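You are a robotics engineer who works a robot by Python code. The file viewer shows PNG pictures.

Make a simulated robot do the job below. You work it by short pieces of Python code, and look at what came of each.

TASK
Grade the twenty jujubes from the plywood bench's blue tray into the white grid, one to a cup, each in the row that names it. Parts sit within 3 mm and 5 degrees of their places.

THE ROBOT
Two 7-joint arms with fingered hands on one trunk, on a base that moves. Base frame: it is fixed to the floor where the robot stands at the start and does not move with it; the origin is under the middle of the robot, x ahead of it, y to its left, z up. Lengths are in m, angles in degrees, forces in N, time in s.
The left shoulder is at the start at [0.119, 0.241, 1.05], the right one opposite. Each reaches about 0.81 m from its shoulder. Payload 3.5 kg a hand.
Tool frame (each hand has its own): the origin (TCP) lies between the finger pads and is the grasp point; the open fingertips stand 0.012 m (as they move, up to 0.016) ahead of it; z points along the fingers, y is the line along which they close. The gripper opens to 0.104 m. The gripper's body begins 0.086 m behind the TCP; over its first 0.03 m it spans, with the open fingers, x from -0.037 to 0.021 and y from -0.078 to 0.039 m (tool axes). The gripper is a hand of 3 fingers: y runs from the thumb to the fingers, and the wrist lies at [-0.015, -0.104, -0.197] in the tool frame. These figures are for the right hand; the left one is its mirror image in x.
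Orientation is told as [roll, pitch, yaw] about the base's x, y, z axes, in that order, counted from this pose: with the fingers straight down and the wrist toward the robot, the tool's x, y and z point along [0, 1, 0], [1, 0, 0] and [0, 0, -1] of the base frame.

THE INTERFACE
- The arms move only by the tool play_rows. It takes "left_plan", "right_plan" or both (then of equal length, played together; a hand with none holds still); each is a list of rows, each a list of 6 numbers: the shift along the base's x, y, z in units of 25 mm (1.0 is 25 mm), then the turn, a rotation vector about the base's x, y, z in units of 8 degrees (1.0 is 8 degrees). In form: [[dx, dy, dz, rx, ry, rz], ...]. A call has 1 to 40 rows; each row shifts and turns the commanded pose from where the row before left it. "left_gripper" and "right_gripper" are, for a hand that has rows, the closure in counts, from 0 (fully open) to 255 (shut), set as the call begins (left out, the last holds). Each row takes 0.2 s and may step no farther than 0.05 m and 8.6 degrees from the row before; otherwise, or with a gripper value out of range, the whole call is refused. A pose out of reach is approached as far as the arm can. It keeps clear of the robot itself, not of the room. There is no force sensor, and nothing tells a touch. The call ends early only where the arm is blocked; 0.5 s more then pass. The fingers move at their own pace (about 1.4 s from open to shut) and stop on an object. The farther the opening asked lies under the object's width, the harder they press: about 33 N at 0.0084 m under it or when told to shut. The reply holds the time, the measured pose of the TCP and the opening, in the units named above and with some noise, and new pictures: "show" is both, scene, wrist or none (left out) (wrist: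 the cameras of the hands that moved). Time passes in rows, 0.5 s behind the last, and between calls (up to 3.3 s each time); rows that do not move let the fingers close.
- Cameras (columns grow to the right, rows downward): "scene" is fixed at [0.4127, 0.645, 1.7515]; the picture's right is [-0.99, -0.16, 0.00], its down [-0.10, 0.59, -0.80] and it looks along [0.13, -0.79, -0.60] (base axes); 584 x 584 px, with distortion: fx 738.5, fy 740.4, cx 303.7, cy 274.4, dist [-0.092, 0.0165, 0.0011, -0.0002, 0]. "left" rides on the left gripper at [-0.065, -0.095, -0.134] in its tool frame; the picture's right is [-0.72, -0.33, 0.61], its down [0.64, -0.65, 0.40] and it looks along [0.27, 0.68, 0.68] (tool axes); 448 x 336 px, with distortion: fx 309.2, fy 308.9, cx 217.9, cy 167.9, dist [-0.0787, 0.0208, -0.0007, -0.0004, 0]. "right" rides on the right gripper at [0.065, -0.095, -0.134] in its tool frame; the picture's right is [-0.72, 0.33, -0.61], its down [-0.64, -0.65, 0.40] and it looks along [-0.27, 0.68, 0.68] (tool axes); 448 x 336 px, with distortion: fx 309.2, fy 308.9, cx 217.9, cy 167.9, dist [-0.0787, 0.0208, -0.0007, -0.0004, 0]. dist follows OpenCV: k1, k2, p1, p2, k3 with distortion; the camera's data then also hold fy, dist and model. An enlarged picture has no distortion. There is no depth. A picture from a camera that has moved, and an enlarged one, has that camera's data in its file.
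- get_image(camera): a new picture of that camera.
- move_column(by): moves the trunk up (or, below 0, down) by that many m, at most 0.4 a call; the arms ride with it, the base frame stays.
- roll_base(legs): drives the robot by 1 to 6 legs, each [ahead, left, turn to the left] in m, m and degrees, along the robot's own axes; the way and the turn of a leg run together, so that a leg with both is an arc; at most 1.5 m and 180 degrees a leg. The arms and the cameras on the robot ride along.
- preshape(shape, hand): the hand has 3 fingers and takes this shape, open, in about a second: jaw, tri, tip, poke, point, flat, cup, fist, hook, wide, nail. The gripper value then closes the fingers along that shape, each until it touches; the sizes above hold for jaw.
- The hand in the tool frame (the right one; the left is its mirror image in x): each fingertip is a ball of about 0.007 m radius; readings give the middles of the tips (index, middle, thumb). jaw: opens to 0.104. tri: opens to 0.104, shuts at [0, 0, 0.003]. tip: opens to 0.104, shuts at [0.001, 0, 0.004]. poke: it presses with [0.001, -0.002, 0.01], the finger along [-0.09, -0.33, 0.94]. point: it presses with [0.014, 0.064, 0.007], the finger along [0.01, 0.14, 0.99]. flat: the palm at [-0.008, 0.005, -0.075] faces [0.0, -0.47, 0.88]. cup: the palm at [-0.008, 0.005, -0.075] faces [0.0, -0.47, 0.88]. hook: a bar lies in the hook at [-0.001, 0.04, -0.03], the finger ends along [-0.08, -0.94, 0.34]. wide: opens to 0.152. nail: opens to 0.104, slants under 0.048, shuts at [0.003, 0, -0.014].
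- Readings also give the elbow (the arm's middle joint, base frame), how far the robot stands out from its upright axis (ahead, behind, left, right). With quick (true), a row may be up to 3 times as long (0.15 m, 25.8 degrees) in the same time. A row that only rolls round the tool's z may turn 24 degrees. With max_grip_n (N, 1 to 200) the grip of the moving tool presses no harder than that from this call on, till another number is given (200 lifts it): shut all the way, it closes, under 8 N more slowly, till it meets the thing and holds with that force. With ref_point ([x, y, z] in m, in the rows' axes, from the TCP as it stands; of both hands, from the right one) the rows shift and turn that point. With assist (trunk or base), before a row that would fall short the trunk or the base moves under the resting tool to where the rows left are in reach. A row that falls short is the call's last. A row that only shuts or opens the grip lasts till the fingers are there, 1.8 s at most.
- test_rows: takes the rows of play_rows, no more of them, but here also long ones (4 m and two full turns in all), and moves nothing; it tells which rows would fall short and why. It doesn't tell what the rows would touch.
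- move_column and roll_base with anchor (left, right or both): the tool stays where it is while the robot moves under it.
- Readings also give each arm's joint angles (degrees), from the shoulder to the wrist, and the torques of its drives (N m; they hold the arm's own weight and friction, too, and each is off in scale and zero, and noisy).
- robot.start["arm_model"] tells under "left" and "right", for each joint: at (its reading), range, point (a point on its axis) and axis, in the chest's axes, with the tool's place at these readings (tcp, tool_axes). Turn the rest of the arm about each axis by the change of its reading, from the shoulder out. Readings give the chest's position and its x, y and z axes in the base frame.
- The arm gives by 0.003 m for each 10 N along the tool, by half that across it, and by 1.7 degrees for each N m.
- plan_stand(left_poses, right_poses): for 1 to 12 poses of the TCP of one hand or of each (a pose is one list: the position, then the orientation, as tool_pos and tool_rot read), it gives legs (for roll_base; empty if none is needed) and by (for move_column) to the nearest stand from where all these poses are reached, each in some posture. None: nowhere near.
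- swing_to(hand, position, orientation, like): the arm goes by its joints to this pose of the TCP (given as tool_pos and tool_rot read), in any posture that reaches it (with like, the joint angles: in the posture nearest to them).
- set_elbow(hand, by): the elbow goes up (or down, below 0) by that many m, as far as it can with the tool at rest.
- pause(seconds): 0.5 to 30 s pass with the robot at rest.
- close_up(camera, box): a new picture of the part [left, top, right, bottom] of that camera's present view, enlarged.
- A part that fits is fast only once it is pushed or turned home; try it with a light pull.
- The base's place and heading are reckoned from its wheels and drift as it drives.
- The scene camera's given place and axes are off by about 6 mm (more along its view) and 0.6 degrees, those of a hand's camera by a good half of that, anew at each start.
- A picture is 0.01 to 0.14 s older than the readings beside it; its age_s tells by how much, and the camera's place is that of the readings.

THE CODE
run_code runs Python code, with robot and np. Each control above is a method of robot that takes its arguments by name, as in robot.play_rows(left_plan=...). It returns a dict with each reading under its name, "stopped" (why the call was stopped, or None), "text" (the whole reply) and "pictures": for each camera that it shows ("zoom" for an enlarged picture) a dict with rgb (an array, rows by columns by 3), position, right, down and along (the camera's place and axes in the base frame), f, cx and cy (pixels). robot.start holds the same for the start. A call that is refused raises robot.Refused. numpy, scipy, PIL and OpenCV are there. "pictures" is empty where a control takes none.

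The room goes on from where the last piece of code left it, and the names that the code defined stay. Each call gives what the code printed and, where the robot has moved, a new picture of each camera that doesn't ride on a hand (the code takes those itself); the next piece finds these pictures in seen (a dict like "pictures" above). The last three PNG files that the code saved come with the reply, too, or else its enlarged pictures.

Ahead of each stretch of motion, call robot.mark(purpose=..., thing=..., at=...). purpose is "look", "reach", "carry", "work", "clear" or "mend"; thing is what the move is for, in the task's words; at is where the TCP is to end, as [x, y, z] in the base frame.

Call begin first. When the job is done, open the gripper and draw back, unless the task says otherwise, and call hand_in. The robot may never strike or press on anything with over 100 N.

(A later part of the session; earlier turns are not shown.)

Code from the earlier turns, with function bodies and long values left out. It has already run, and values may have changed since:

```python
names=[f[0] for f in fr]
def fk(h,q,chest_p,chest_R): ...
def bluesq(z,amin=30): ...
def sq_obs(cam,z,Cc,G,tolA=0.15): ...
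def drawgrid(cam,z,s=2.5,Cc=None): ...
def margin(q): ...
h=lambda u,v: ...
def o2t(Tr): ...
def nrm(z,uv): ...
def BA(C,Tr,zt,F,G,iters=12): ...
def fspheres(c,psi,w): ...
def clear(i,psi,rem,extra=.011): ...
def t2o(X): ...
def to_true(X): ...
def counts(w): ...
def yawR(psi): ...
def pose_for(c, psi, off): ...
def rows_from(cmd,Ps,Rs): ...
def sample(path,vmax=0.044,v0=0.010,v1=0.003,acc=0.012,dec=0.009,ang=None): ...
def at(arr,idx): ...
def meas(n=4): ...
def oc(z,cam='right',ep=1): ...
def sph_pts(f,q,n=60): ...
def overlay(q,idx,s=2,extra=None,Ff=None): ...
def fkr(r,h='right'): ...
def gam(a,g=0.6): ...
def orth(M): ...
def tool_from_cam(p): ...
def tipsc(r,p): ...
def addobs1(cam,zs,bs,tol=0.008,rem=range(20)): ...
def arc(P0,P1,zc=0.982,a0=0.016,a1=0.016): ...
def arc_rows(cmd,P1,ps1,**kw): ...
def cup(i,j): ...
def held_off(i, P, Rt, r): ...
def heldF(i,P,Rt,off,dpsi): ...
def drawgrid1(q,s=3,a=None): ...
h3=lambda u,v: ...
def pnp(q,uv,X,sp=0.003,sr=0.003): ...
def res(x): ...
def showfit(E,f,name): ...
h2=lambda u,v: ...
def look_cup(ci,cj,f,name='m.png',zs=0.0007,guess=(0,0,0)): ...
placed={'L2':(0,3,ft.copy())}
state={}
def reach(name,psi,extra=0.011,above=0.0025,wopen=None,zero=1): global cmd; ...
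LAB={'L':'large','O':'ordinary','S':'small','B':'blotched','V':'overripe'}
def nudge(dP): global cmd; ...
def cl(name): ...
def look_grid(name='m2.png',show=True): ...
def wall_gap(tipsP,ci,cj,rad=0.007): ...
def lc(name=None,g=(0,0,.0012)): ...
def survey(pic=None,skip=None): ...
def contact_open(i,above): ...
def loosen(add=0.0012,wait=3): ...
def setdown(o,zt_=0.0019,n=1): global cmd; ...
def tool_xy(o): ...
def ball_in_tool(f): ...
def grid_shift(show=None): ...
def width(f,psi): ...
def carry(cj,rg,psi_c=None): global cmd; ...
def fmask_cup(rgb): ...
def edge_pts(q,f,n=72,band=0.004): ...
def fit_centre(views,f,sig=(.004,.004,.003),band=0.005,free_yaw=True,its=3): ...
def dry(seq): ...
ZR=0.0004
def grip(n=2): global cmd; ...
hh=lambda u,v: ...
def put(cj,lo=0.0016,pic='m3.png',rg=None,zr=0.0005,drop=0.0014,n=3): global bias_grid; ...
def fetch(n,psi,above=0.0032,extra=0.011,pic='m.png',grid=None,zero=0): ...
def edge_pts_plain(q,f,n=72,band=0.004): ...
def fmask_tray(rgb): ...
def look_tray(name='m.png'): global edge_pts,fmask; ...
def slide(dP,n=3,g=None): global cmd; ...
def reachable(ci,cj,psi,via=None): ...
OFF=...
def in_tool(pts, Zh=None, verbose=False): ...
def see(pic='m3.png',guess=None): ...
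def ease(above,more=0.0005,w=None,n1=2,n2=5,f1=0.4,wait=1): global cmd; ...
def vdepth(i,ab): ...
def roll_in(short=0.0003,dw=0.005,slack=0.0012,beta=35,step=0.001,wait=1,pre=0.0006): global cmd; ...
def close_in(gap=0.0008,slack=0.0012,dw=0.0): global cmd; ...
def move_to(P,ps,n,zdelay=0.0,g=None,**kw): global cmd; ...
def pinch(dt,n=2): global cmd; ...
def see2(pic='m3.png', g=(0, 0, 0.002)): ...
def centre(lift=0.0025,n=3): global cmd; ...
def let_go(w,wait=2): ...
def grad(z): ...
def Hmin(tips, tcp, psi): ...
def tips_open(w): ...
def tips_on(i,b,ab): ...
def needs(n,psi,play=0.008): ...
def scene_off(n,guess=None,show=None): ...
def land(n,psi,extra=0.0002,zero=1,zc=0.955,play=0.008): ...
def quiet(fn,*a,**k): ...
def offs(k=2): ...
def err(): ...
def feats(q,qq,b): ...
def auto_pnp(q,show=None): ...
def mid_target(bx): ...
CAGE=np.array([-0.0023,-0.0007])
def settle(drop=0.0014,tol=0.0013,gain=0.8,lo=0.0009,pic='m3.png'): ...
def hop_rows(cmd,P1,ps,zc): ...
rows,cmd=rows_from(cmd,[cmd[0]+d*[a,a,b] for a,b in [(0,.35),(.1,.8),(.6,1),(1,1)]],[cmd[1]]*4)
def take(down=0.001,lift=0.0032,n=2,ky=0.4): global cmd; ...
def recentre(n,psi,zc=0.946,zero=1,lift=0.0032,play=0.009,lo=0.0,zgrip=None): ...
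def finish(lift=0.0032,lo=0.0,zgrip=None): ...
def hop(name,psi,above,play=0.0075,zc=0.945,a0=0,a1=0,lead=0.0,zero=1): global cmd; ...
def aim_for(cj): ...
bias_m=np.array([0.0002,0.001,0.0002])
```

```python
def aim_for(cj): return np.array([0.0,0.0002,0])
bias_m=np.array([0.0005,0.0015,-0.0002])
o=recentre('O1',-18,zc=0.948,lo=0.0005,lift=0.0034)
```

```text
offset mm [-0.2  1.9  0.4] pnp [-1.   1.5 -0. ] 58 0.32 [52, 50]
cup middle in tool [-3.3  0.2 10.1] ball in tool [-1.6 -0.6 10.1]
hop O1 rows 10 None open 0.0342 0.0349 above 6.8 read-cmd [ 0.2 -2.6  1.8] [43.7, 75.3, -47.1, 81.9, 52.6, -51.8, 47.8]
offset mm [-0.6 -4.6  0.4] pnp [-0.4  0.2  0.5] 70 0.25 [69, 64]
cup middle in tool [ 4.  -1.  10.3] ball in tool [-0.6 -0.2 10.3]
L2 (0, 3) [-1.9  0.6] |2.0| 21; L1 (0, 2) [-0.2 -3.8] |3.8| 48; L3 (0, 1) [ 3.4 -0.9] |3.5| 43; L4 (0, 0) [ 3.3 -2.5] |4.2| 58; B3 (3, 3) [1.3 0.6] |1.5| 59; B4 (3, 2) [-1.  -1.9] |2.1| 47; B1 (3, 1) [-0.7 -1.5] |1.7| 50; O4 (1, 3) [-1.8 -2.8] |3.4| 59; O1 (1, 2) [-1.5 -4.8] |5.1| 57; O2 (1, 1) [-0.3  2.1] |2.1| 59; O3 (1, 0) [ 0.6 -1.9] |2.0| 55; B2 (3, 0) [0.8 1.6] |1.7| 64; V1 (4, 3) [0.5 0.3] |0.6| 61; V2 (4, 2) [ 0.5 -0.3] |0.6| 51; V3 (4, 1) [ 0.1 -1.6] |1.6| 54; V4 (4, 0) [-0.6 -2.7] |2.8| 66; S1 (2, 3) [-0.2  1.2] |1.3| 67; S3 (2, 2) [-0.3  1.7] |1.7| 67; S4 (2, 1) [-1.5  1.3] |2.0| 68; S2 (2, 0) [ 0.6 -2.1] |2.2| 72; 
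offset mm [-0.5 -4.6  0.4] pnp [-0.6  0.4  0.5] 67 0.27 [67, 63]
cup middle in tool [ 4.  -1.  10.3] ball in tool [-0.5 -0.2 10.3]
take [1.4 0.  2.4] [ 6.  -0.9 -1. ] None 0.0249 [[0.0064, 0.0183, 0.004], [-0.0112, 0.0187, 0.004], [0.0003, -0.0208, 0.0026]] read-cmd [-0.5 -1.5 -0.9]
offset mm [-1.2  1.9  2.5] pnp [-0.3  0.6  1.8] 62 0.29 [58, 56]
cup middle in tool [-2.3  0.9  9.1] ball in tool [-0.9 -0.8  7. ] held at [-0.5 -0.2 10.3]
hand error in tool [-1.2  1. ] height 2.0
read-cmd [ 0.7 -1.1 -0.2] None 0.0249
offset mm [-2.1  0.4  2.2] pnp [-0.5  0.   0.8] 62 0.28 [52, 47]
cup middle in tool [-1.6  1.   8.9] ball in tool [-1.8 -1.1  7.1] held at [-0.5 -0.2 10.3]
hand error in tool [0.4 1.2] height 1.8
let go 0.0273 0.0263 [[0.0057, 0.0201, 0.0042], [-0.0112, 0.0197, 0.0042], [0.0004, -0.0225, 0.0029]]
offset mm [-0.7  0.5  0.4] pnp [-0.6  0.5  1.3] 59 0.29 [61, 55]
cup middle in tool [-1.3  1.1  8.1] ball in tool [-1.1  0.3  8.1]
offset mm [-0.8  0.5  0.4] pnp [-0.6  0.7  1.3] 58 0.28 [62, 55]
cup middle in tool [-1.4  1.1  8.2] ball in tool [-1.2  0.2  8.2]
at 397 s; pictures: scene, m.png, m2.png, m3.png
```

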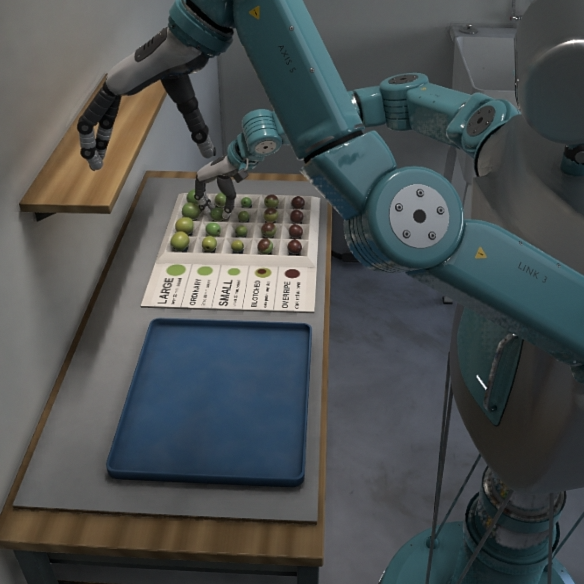

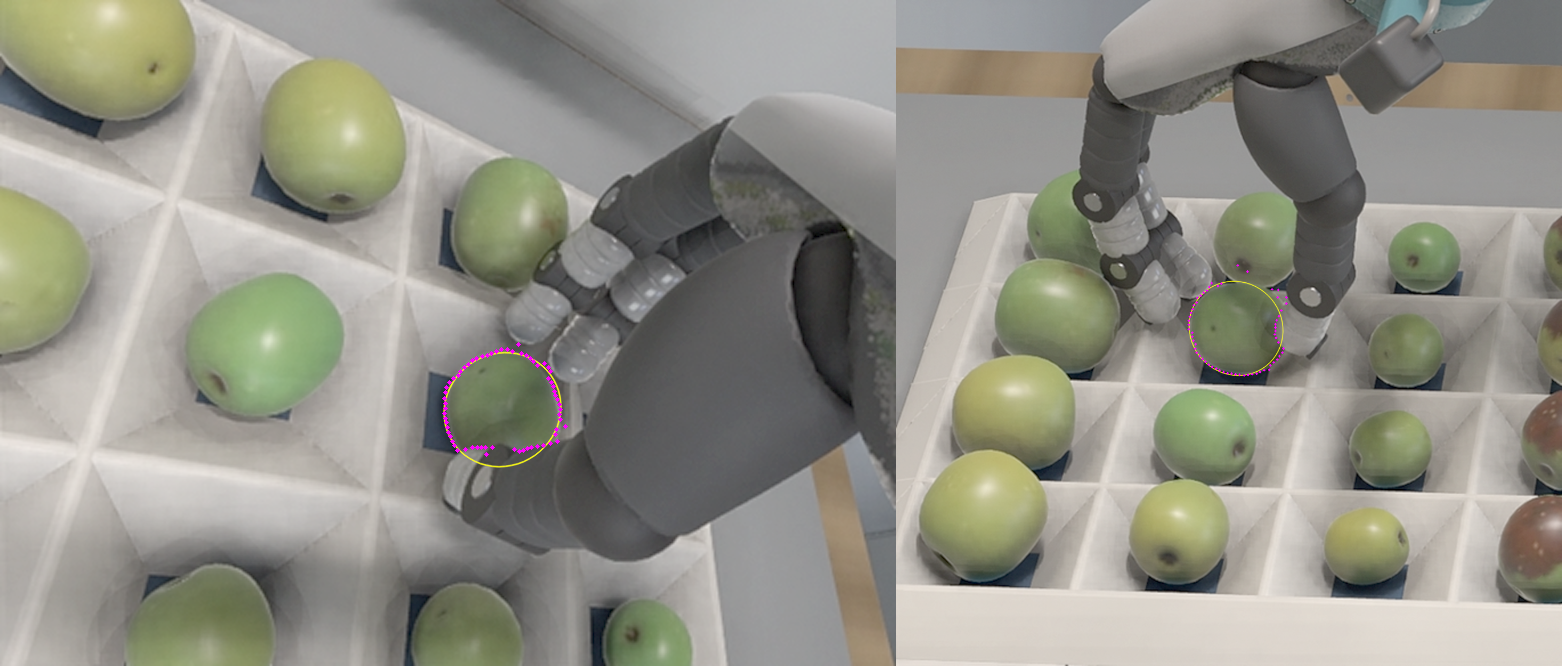

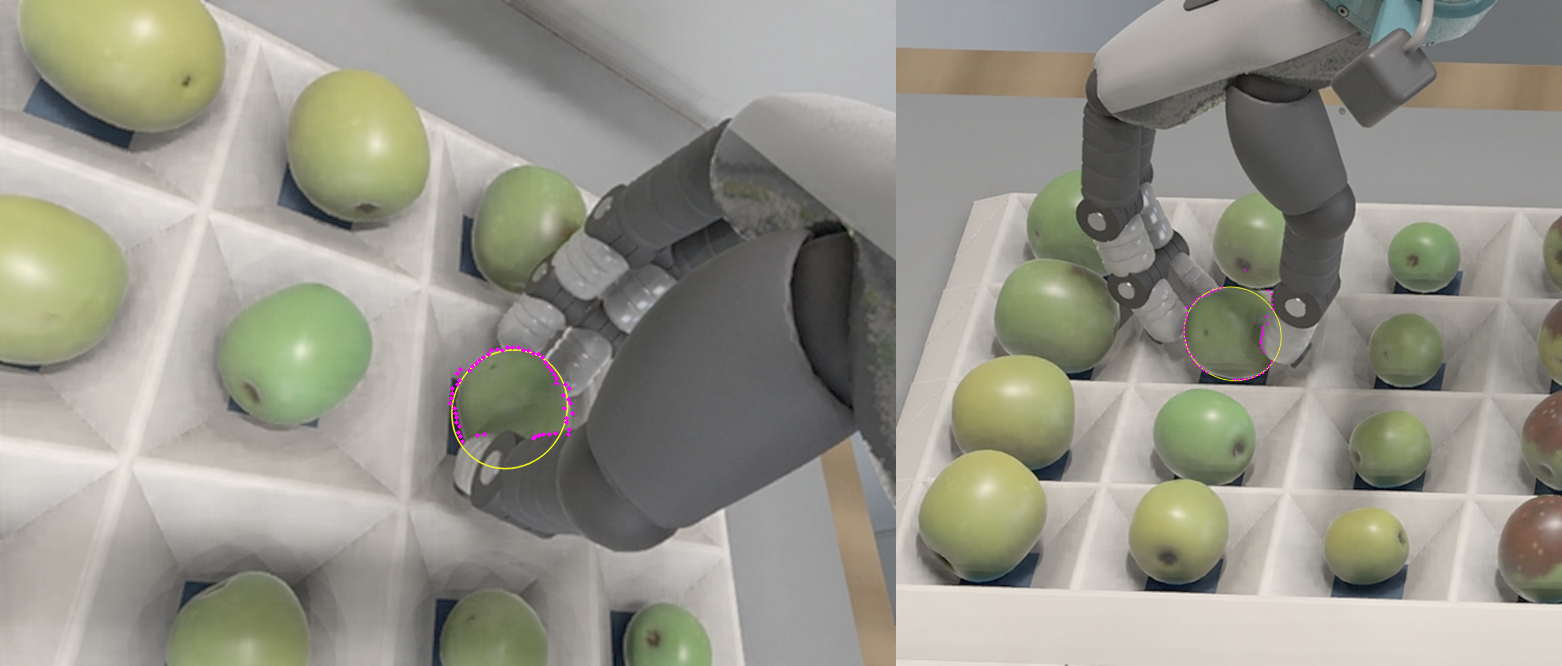

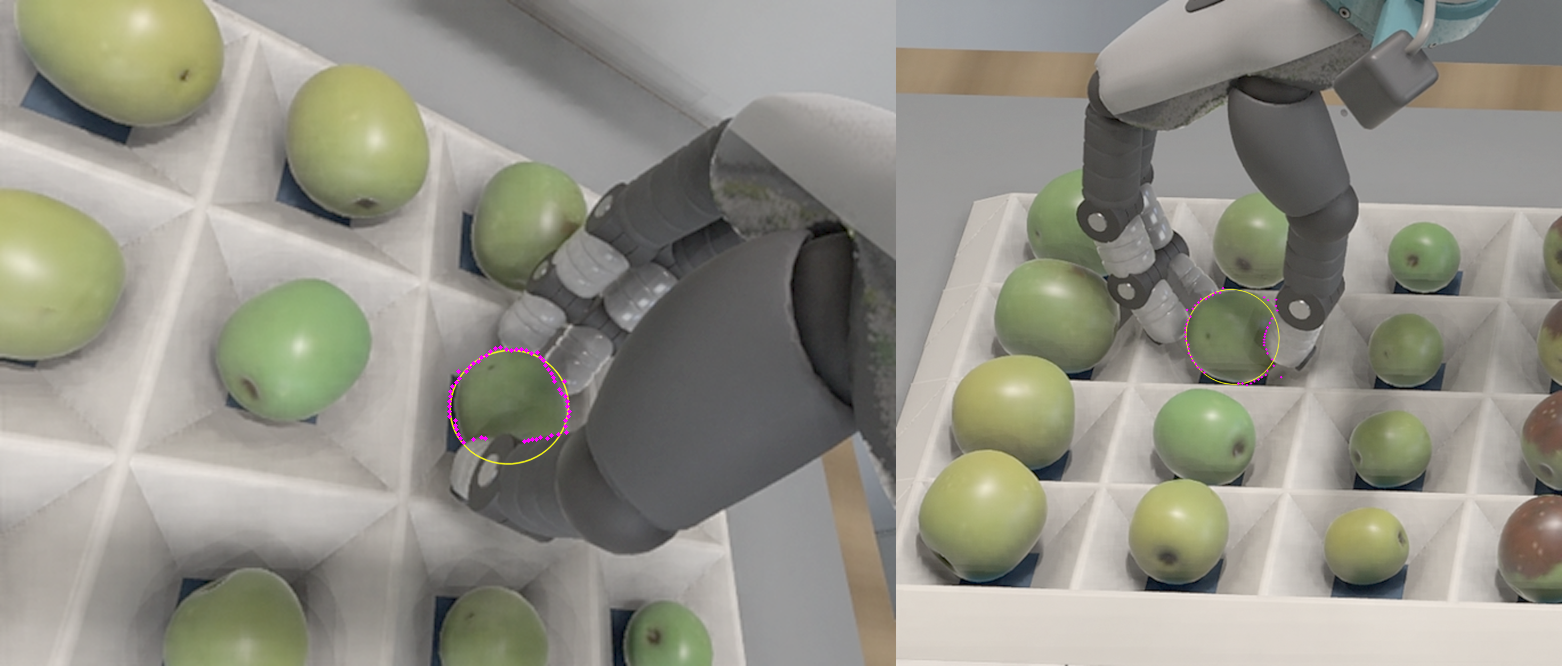

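```python
bias_m=np.array([0.0005,0.0018,0.0])
o=recentre('O4',-25,zc=0.948,lo=0.0005,lift=0.0030,zgrip=0.0085)
```

```text
offset mm [-1.9  0.2  0.4] pnp [-0.6  0.5  1.3] 61 0.3 [54, 47]
cup middle in tool [-1.3  1.1  8.1] ball in tool [-1.8 -0.8  8.1]
hop O4 rows 10 None open 0.0344 0.033 above 6.7 read-cmd [-1.2 -0.4  0.5] [45.8, 75.1, -48.3, 73.0, 54.8, -50.7, 46.0]
offset mm [-1.3 -2.4  0.4] pnp [-0.7 -0.2  0.3] 54 0.21 [71, 58]
cup middle in tool [1.4 0.8 9.8] ball in tool [-1.3  0.6  9.8]
L2 (0, 3) [-0.9 -3.2] |3.4| 52; L1 (0, 2) [-0.  -3.6] |3.6| 44; L3 (0, 1) [ 3.6 -0.9] |3.7| 43; L4 (0, 0) [ 3.6 -2.6] |4.4| 58; B3 (3, 3) [1.4 0.7] |1.5| 59; B4 (3, 2) [-0.9 -1.8] |2.0| 46; B1 (3, 1) [-0.7 -1.5] |1.6| 50; O4 (1, 3) [-1.8 -2.6] |3.2| 61; O1 (1, 2) [-1.6 -0.4] |1.7| 51; O2 (1, 1) [-0.2  2.2] |2.2| 53; O3 (1, 0) [ 0.8 -2. ] |2.2| 53; B2 (3, 0) [0.9 1.5] |1.8| 64; V1 (4, 3) [0.6 0.3] |0.7| 60; V2 (4, 2) [ 0.6 -0.3] |0.7| 52; V3 (4, 1) [ 0.1 -1.6] |1.6| 54; V4 (4, 0) [-0.5 -2.9] |3.0| 66; S1 (2, 3) [-0.2  1.4] |1.4| 66; S3 (2, 2) [-0.2  1.3] |1.3| 67; S4 (2, 1) [-1.4  1.1] |1.7| 69; S2 (2, 0) [ 0.7 -2.2] |2.3| 72; 
offset mm [-1.4 -2.4  0.4] pnp [-0.7 -0.1  0.4] 52 0.23 [71, 57]
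cup middle in tool [1.4 0.8 9.8] ball in tool [-1.4  0.5  9.7]
take [0.8 0.  1.2] [ 3.6  0.9 -1.8] None 0.023 [[0.0059, 0.0182, 0.0041], [-0.0109, 0.018, 0.0038], [-0.0006, -0.0213, 0.0028]] read-cmd [-0.6 -0.5  0.4]
offset mm [-0.2  0.4  2.4] pnp [0.8 1.3 1.4] 49 0.29 [52, 49]
cup middle in tool [-1.6 -0.6 10. ] ball in tool [-1.3 -1.   7.9] held at [-1.4  0.5  9.7]
hand error in tool [-0.1 -0.5] height 2.0
let go 0.0272 0.0264 [[0.0061, 0.0197, 0.0043], [-0.0114, 0.0209, 0.0031], [-0.0003, -0.0218, 0.003]]
offset mm [0.4 1.4 0.4] pnp [0.1 0.8 1. ] 47 0.27 [58, 51]
cup middle in tool [-2.3 -0.2 10.1] ball in tool [-0.8 -0.4 10.1]
offset mm [0.7 1.4 0.4] pnp [-0.   0.9  0.9] 43 0.2 [58, 51]
cup middle in tool [-2.2 -0.2 10.1] ball in tool [-0.7 -0.2 10.1]
at 402 s; pictures: scene, m.png, m2.png, m3.png
```

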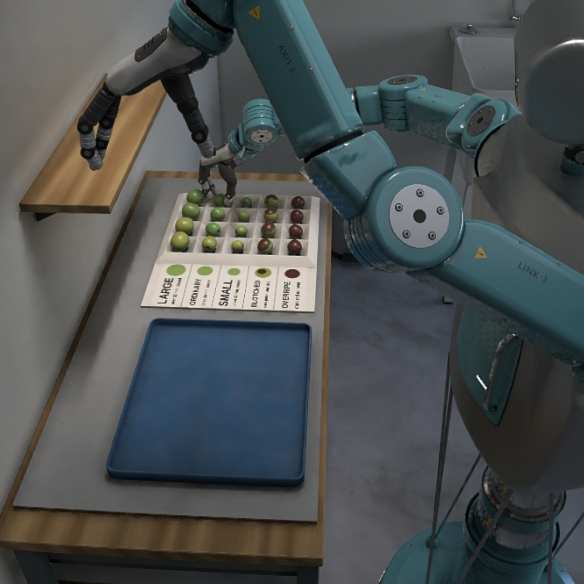

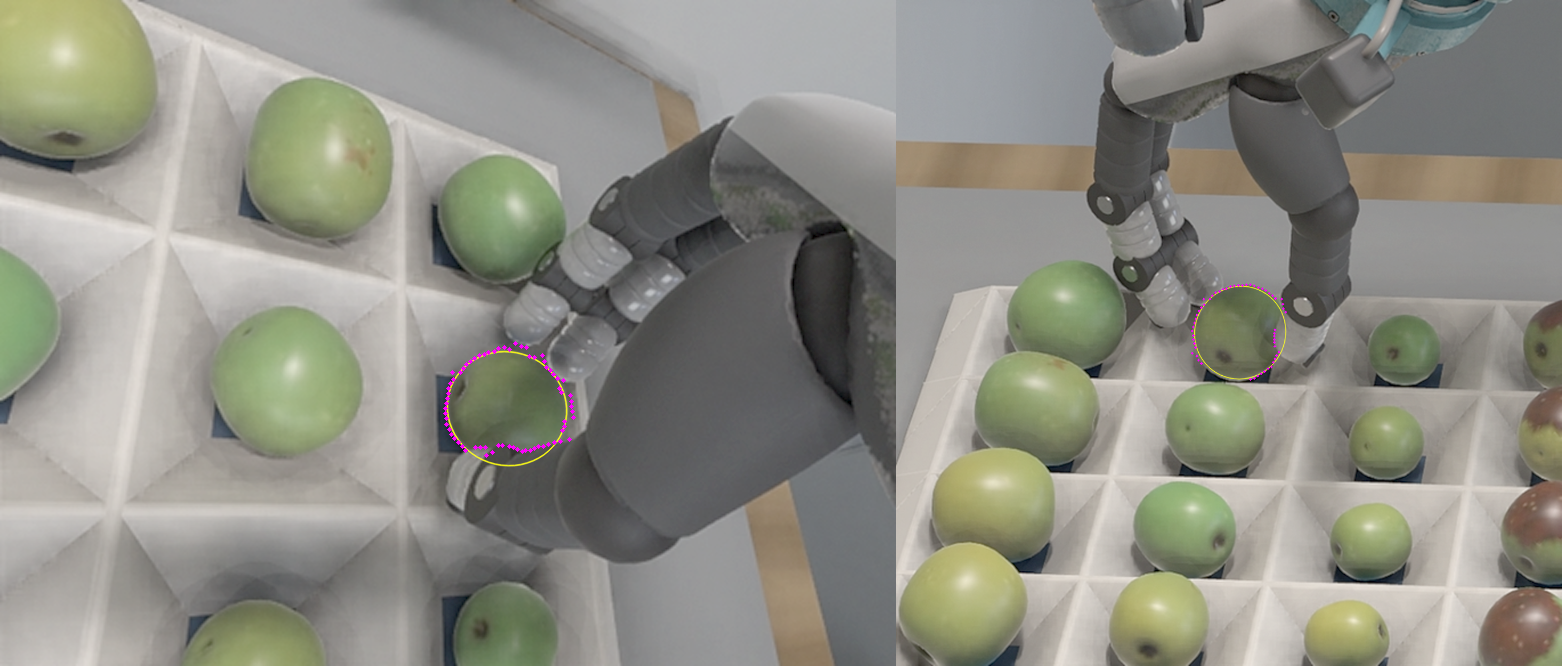

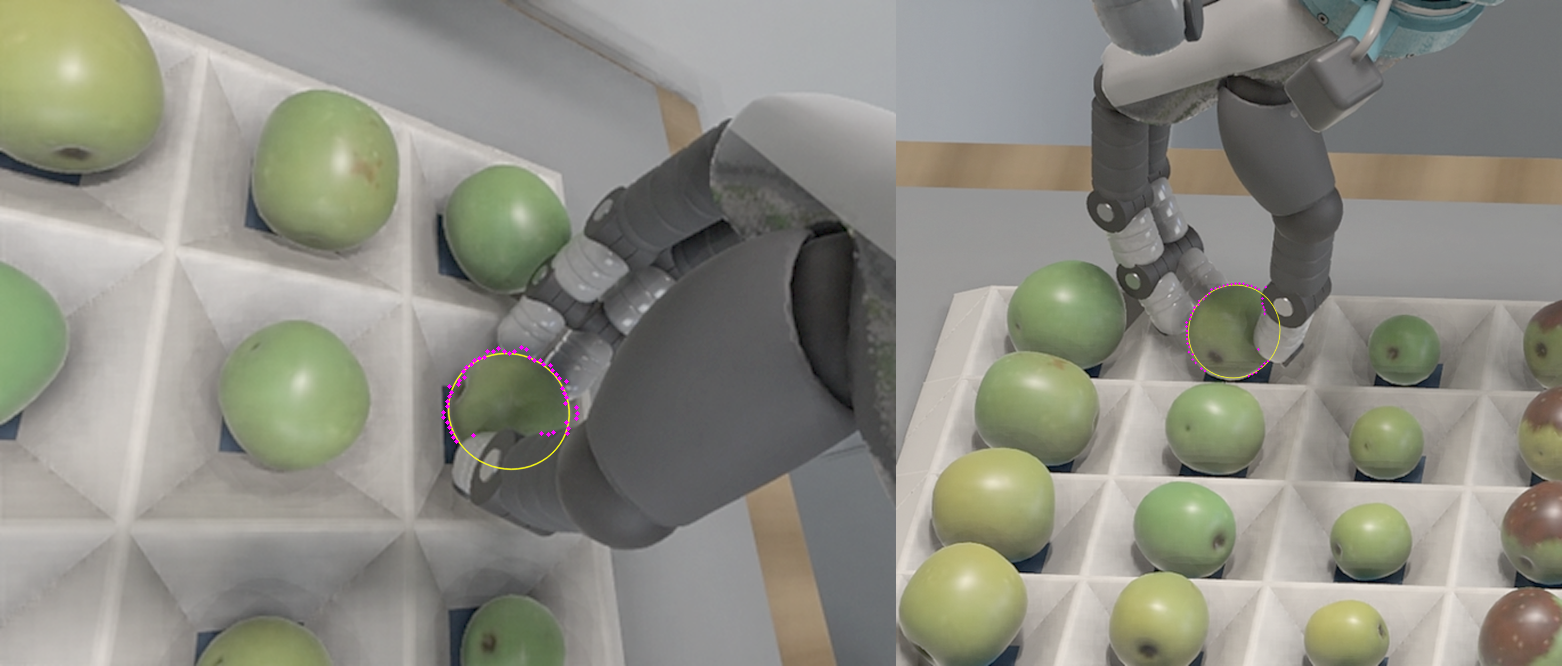

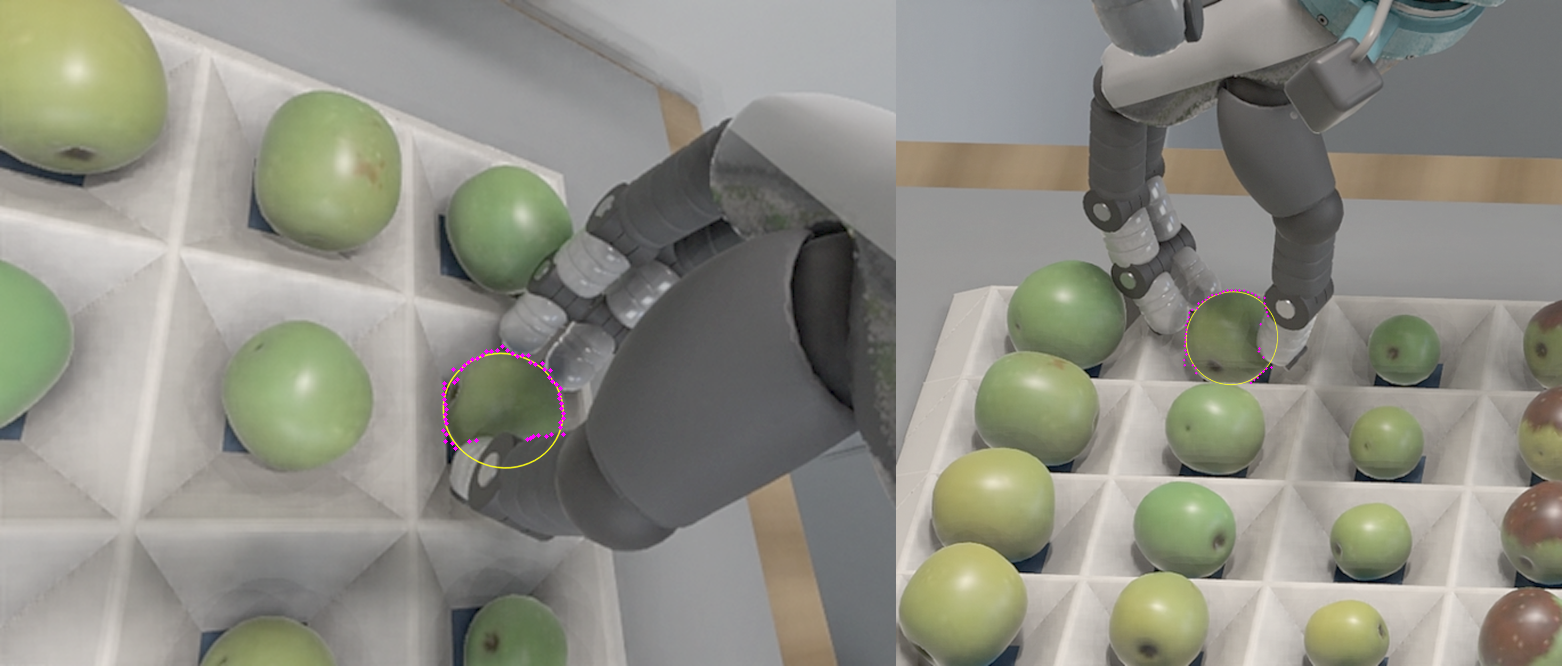

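```python
OFF.update(L2=(-.9,-3.2),L1=(0,-3.6),L3=(3.5,-.9),L4=(3.4,-2.6))
bias_m=np.array([0.0008,0.0013,0.001])
o=recentre('L2',-25,zc=0.955,lo=0.0005,lift=0.0028,zgrip=0.0082)
```

```text
offset mm [0.7 1.4 0.4] pnp [0.  0.8 1.1] 45 0.27 [57, 49]
cup middle in tool [-2.3 -0.3 10.1] ball in tool [-0.7 -0.2 10.1]
hop L2 rows 10 None open 0.0429 0.0403 above 4.0 read-cmd [-0.8 -0.8 -2. ] [57.4, 60.5, -45.7, 51.8, 51.4, -53.2, 31.8]
offset mm [ 1.1 -2.7  0.4] pnp [ 0.4 -3.   0.9] 11 0.34 [59, 53]
cup middle in tool [ 0.5 -1.5  8.2] ball in tool [-1.5  0.6  8.2]
L2 (0, 3) [-0.7 -3.2] |3.2| 56; L1 (0, 2) [ 0.1 -3.8] |3.8| 44; L3 (0, 1) [ 3.6 -1. ] |3.7| 43; L4 (0, 0) [ 3.5 -2.4] |4.3| 58; B3 (3, 3) [1.4 0.6] |1.5| 59; B4 (3, 2) [-0.9 -1.7] |2.0| 46; B1 (3, 1) [-0.7 -1.5] |1.7| 49; O4 (1, 3) [0.1 1. ] |1.0| 59; O1 (1, 2) [-1.6 -0.5] |1.6| 51; O2 (1, 1) [-0.2  2.1] |2.1| 52; O3 (1, 0) [ 0.7 -2. ] |2.1| 53; B2 (3, 0) [1.  1.5] |1.8| 64; V1 (4, 3) [0.6 0.3] |0.7| 61; V2 (4, 2) [ 0.6 -0.4] |0.7| 51; V3 (4, 1) [ 0.2 -1.7] |1.7| 53; V4 (4, 0) [-0.5 -2.7] |2.8| 66; S1 (2, 3) [-0.1  1.2] |1.2| 66; S3 (2, 2) [-0.2  1.4] |1.4| 66; S4 (2, 1) [-1.3  1. ] |1.7| 68; S2 (2, 0) [ 0.7 -2.3] |2.4| 72; 
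offset mm [ 0.  -2.8  0.4] pnp [ 0.4 -2.4  0.5] 13 0.27 [59, 53]
cup middle in tool [ 0.5 -1.6  8.1] ball in tool [-2.  -0.4  8.1]
Traceback (most recent call last):
  File "code149", line 3, in <module>
    o=recentre('L2',-25,zc=0.955,lo=0.0005,lift=0.0028,zgrip=0.0082)
  File "code144", line 5, in recentre
    assert np.hypot(*(o-o1)[:2])<0.0005 and np.hypot(*(o[:2]-np.array(OFF[n])/1000))<0.0018,'moved'
           ^^^^^^^^^^^^^^^^^^^^^^^^^^^^^^^^^^^^^^^^^^^^^^^^^^^^^^^^^^^^^^^^^^^^^^^^^^^^^^^^
AssertionError: moved
at 404 s; pictures: scene, m.png
```

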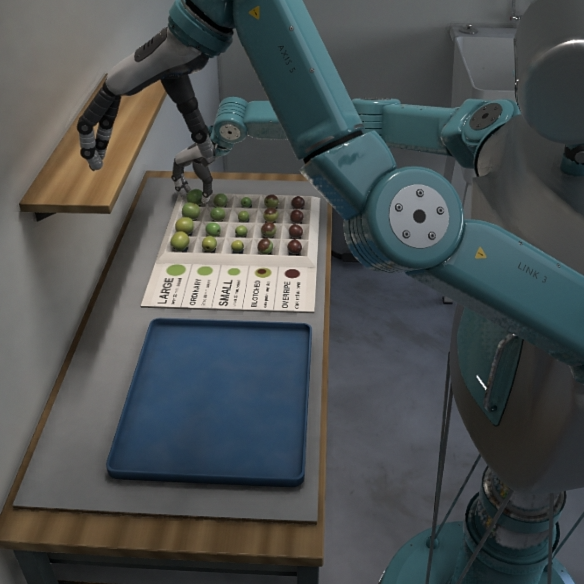

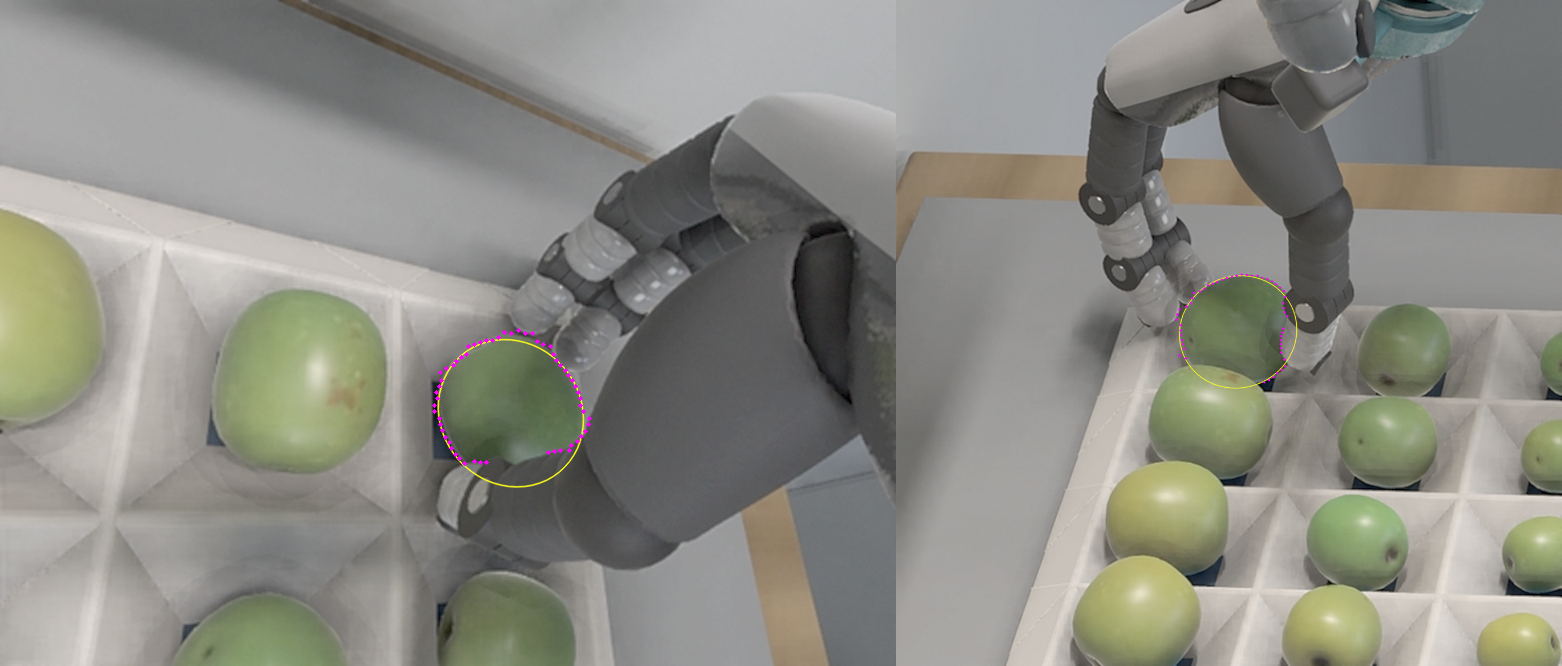

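```python
state['mid'][:2]=0.5*(state['mid'][:2]+np.array([.0012,-.0011]))
r=take(down=0.0,lift=0.0022);o=see2('m2.png');e=err();o=see2(None);e=err()
```

```text
take [0. 0. 0.] [ 3.  -1.2 -2.2] None 0.0335 [[0.0065, 0.0239, 0.0041], [-0.0116, 0.0236, 0.0039], [0.0, -0.0226, 0.0039]] read-cmd [-0.6 -0.   0.5]
offset mm [0.4 0.1 3.5] pnp [-0.7  0.2  1.8] 10 0.17 [52, 42]
cup middle in tool [-1.8 -0.6  9.3] ball in tool [-1.5 -0.2  6.3] held at [-2.  -0.4  8.1]
hand error in tool [-0.1 -0.5] height 3.1
offset mm [0.4 0.2 3.5] pnp [-0.7  0.4  1.8] 11 0.15 [53, 42]
cup middle in tool [-1.8 -0.6  9.3] ball in tool [-1.5 -0.3  6.3] held at [-2.  -0.4  8.1]
hand error in tool [-0.1 -0.5] height 3.1
at 406 s; pictures: scene, m2.png
```

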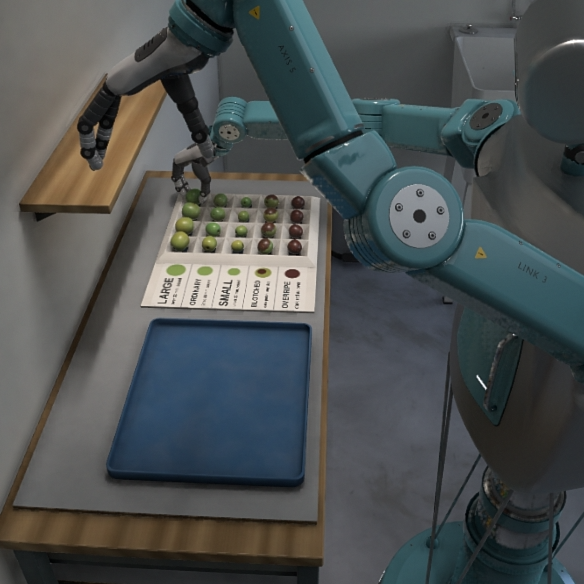

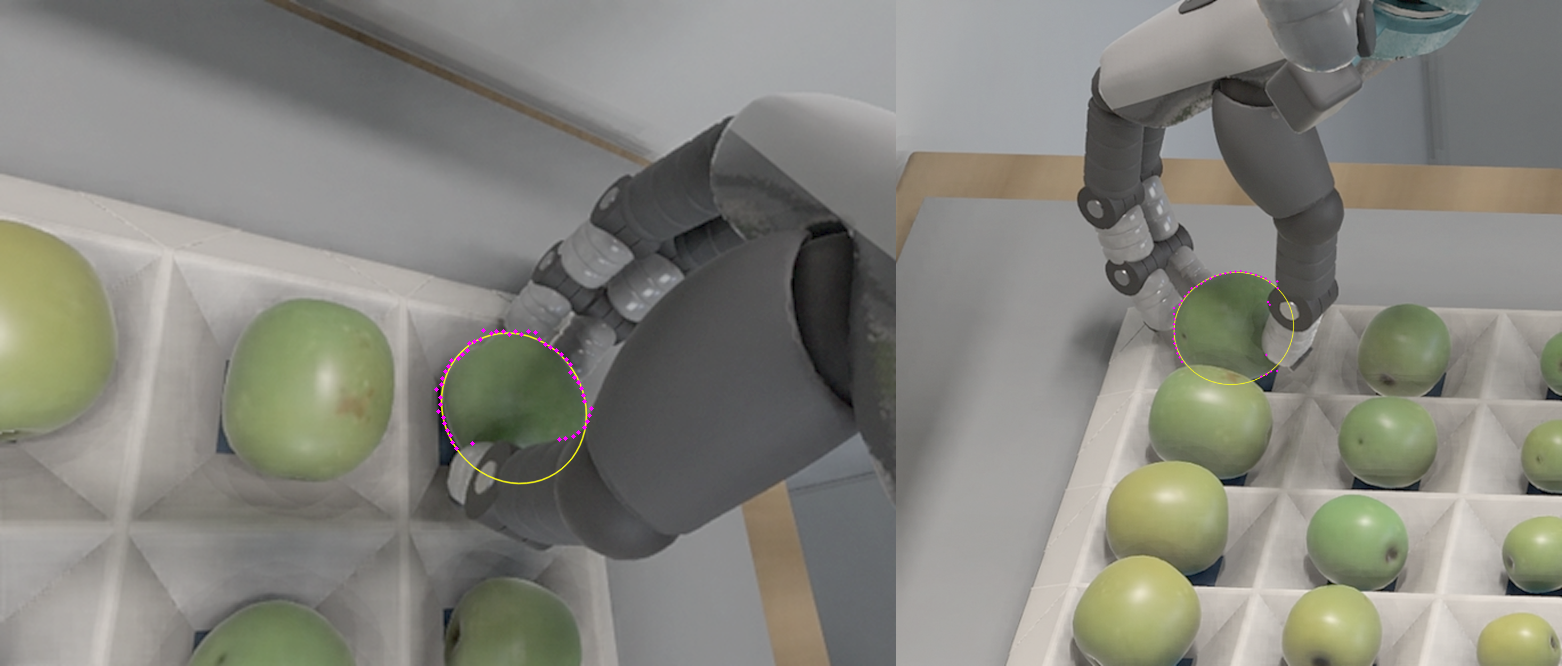

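```python
o=settle(drop=0.0008,lo=0.0001);o=see(None,guess=o[:2]*1000);scene_off('L2',guess=o[:2]*1000)
```

```text
hand error in tool [-0.1 -0.5] height 3.1
read-cmd [ 0.3 -2.   0.4] None 0.0335
offset mm [0.  0.3 2. ] pnp [-0.7  0.6  0.2] 12 0.09 [52, 41]
cup middle in tool [-1.5 -0.1  7.4] ball in tool [-1.3 -0.2  5.8] held at [-2.  -0.4  8.1]
hand error in tool [-0.1 -0. ] height 1.6
let go 0.0345 0.0349 [[0.0065, 0.0239, 0.0041], [-0.0107, 0.0238, 0.0043], [-0.0001, -0.0246, 0.0028]]
offset mm [0.3 1.2 0.4] pnp [-1.5  1.4  0.9] 10 0.13 [60, 44]
cup middle in tool [-1.5  0.1  6.9] ball in tool [-0.3 -0.2  6.9]
offset mm [0.2 0.2 0.4] pnp [-1.3  1.3  0.6] 8 0.17 [59, 45]
cup middle in tool [-1.4  0.3  7.2] ball in tool [-1.2  0.5  7.2]
L2 [-0.1 -0.3  0. ] 39
at 407 s; pictures: scene, m3.png
```

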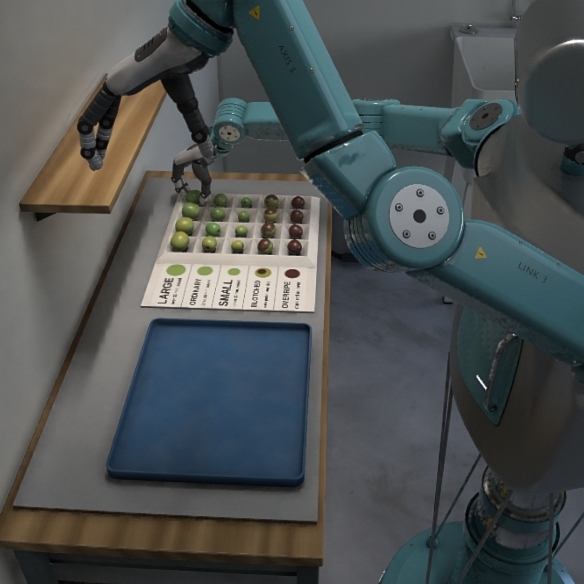

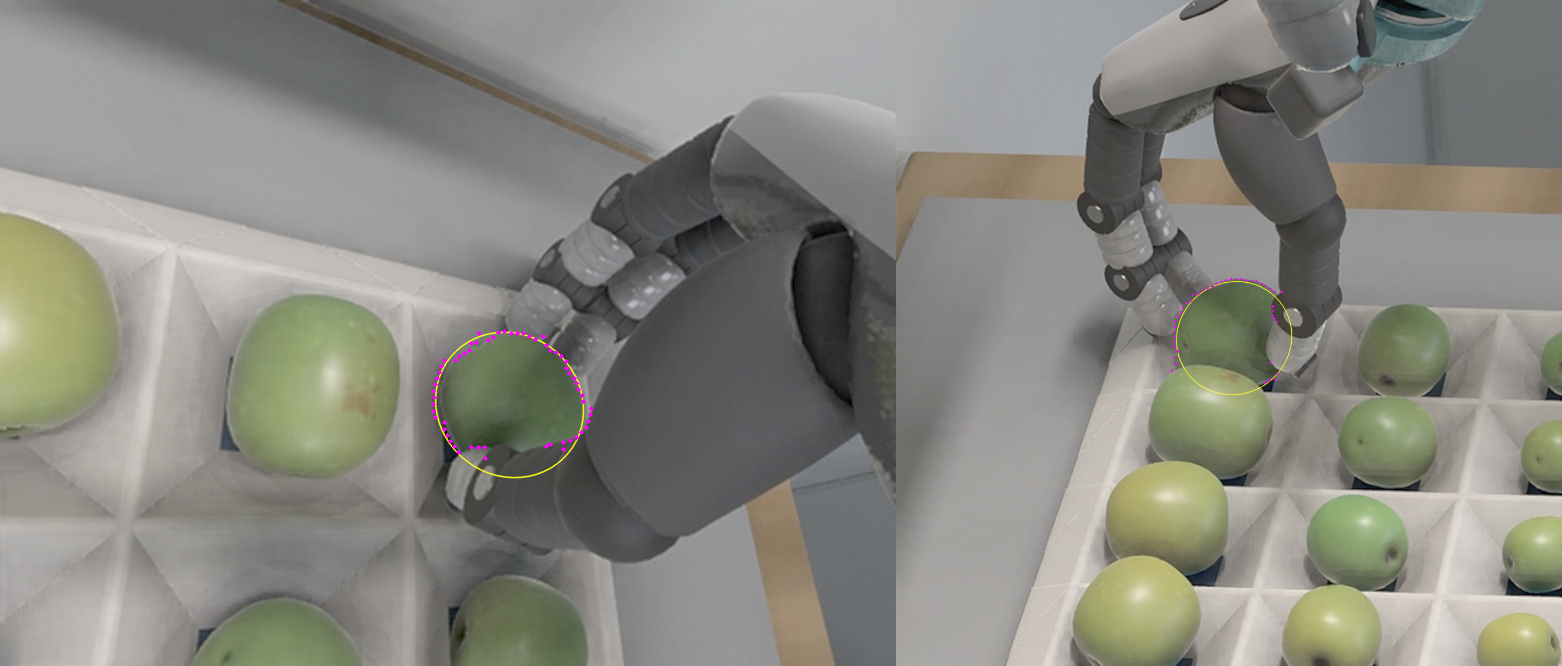

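```python
bias_m=np.array([0.0005,0.0013,0.0022])
def recentre(n,psi,zc=0.946,zero=1,lift=0.0032,play=0.009,lo=0.0,zgrip=None):
    o=see(None,guess=state['o'][:2]*1000);assert np.hypot(*o[:2])<0.0025,'last one rolled'
    o1=land(n,psi,zc=zc,zero=zero,play=play,extra=0.0003);o=see('m.png')
    assert np.hypot(*(o-o1)[:2])<0.0013 and np.hypot(*(o[:2]-np.array(OFF[n])/1000))<0.0022,'moved'
    return finish(lift,lo,zgrip)
o=recentre('L1',-25,zc=0.955,lo=0.0001,lift=0.0026,zgrip=0.0085);scene_off('L1',guess=o[:2]*1000)
```

```text
offset mm [0.  0.4 0.4] pnp [-1.6  1.2  1.1] 10 0.24 [58, 43]
cup middle in tool [-1.4  0.3  7. ] ball in tool [-1.   0.2  7. ]
hop L1 rows 10 None open 0.0426 0.0421 above 4.1 read-cmd [-2.5 -0.3  0.6] [56.1, 61.8, -49.3, 64.9, 46.5, -58.1, 45.5]
offset mm [ 1.5 -2.5  0.4] pnp [-0.7  0.3  2.4] 22 0.32 [70, 43]
cup middle in tool [ 1.7 -0.9  7.7] ball in tool [0.1 1.5 7.7]
L2 (0, 3) [4.9 0.2] |4.9| 57; L1 (0, 2) [ 1.  -1.9] |2.2| 45; L3 (0, 1) [ 3.6 -1. ] |3.8| 43; L4 (0, 0) [ 3.5 -2.3] |4.2| 58; B3 (3, 3) [1.4 0.6] |1.5| 59; B4 (3, 2) [-0.9 -1.9] |2.2| 47; B1 (3, 1) [-0.7 -1.5] |1.7| 49; O4 (1, 3) [0.2 0.8] |0.8| 59; O1 (1, 2) [-1.8 -0.4] |1.8| 51; O2 (1, 1) [-0.3  2.5] |2.6| 51; O3 (1, 0) [ 0.8 -1.9] |2.1| 54; B2 (3, 0) [0.9 1.5] |1.8| 65; V1 (4, 3) [0.7 0.4] |0.8| 62; V2 (4, 2) [ 0.6 -0.2] |0.6| 51; V3 (4, 1) [ 0.2 -1.8] |1.8| 53; V4 (4, 0) [-0.5 -2.6] |2.7| 66; S1 (2, 3) [-0.1  1.1] |1.1| 67; S3 (2, 2) [-0.2  1.3] |1.3| 68; S4 (2, 1) [-1.3  1.1] |1.7| 68; S2 (2, 0) [ 0.7 -2.3] |2.4| 72; 
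offset mm [ 1.7 -2.6  0.4] pnp [-0.7  0.2  2.3] 24 0.26 [70, 43]
cup middle in tool [ 1.7 -0.9  7.8] ball in tool [0.  1.7 7.8]
take [1.8 0.9 0. ] [ 3.7 -0.7 -1.6] None 0.0306 [[0.0062, 0.0216, 0.0041], [-0.011, 0.022, 0.0041], [-0.0001, -0.0248, 0.0036]] read-cmd [-0.4 -1.8  0.4]
offset mm [-0.5 -0.   1.7] pnp [-0.9  0.6  0.7] 19 0.22 [51, 32]
cup middle in tool [-1.7 -1.5  9.6] ball in tool [-1.9 -1.9  8.2] held at [0.  1.7 7.8]
hand error in tool [ 0.4 -1.4] height 1.3
read-cmd [-0.3 -1.  -0.8] None 0.0302
offset mm [0.1 0.6 0.7] pnp [-0.8  0.5  0.3] 15 0.26 [52, 32]
cup middle in tool [-2.3 -1.3  9.9] ball in tool [-1.7 -1.4  9.6] held at [0.  1.7 7.8]
hand error in tool [-0.4 -1.2] height 0.3
let go 0.0328 0.032 [[0.0061, 0.0218, 0.0037], [-0.0114, 0.0232, 0.0039], [-0.0002, -0.0262, 0.0028]]
offset mm [-0.7  0.6  0.4] pnp [-1.4 -0.1  1. ] 16 0.22 [55, 35]
cup middle in tool [-1.9 -0.4  9.6] ball in tool [-1.6 -1.2  9.6]
offset mm [-0.9  0.5  0.4] pnp [-1.5 -0.1  1.2] 18 0.25 [54, 34]
cup middle in tool [-1.9 -0.4  9.7] ball in tool [-1.8 -1.4  9.7]
L1 [-1.  -0.2  0. ] 31
at 413 s; pictures: scene, m.png, m2.png, m3.png
```

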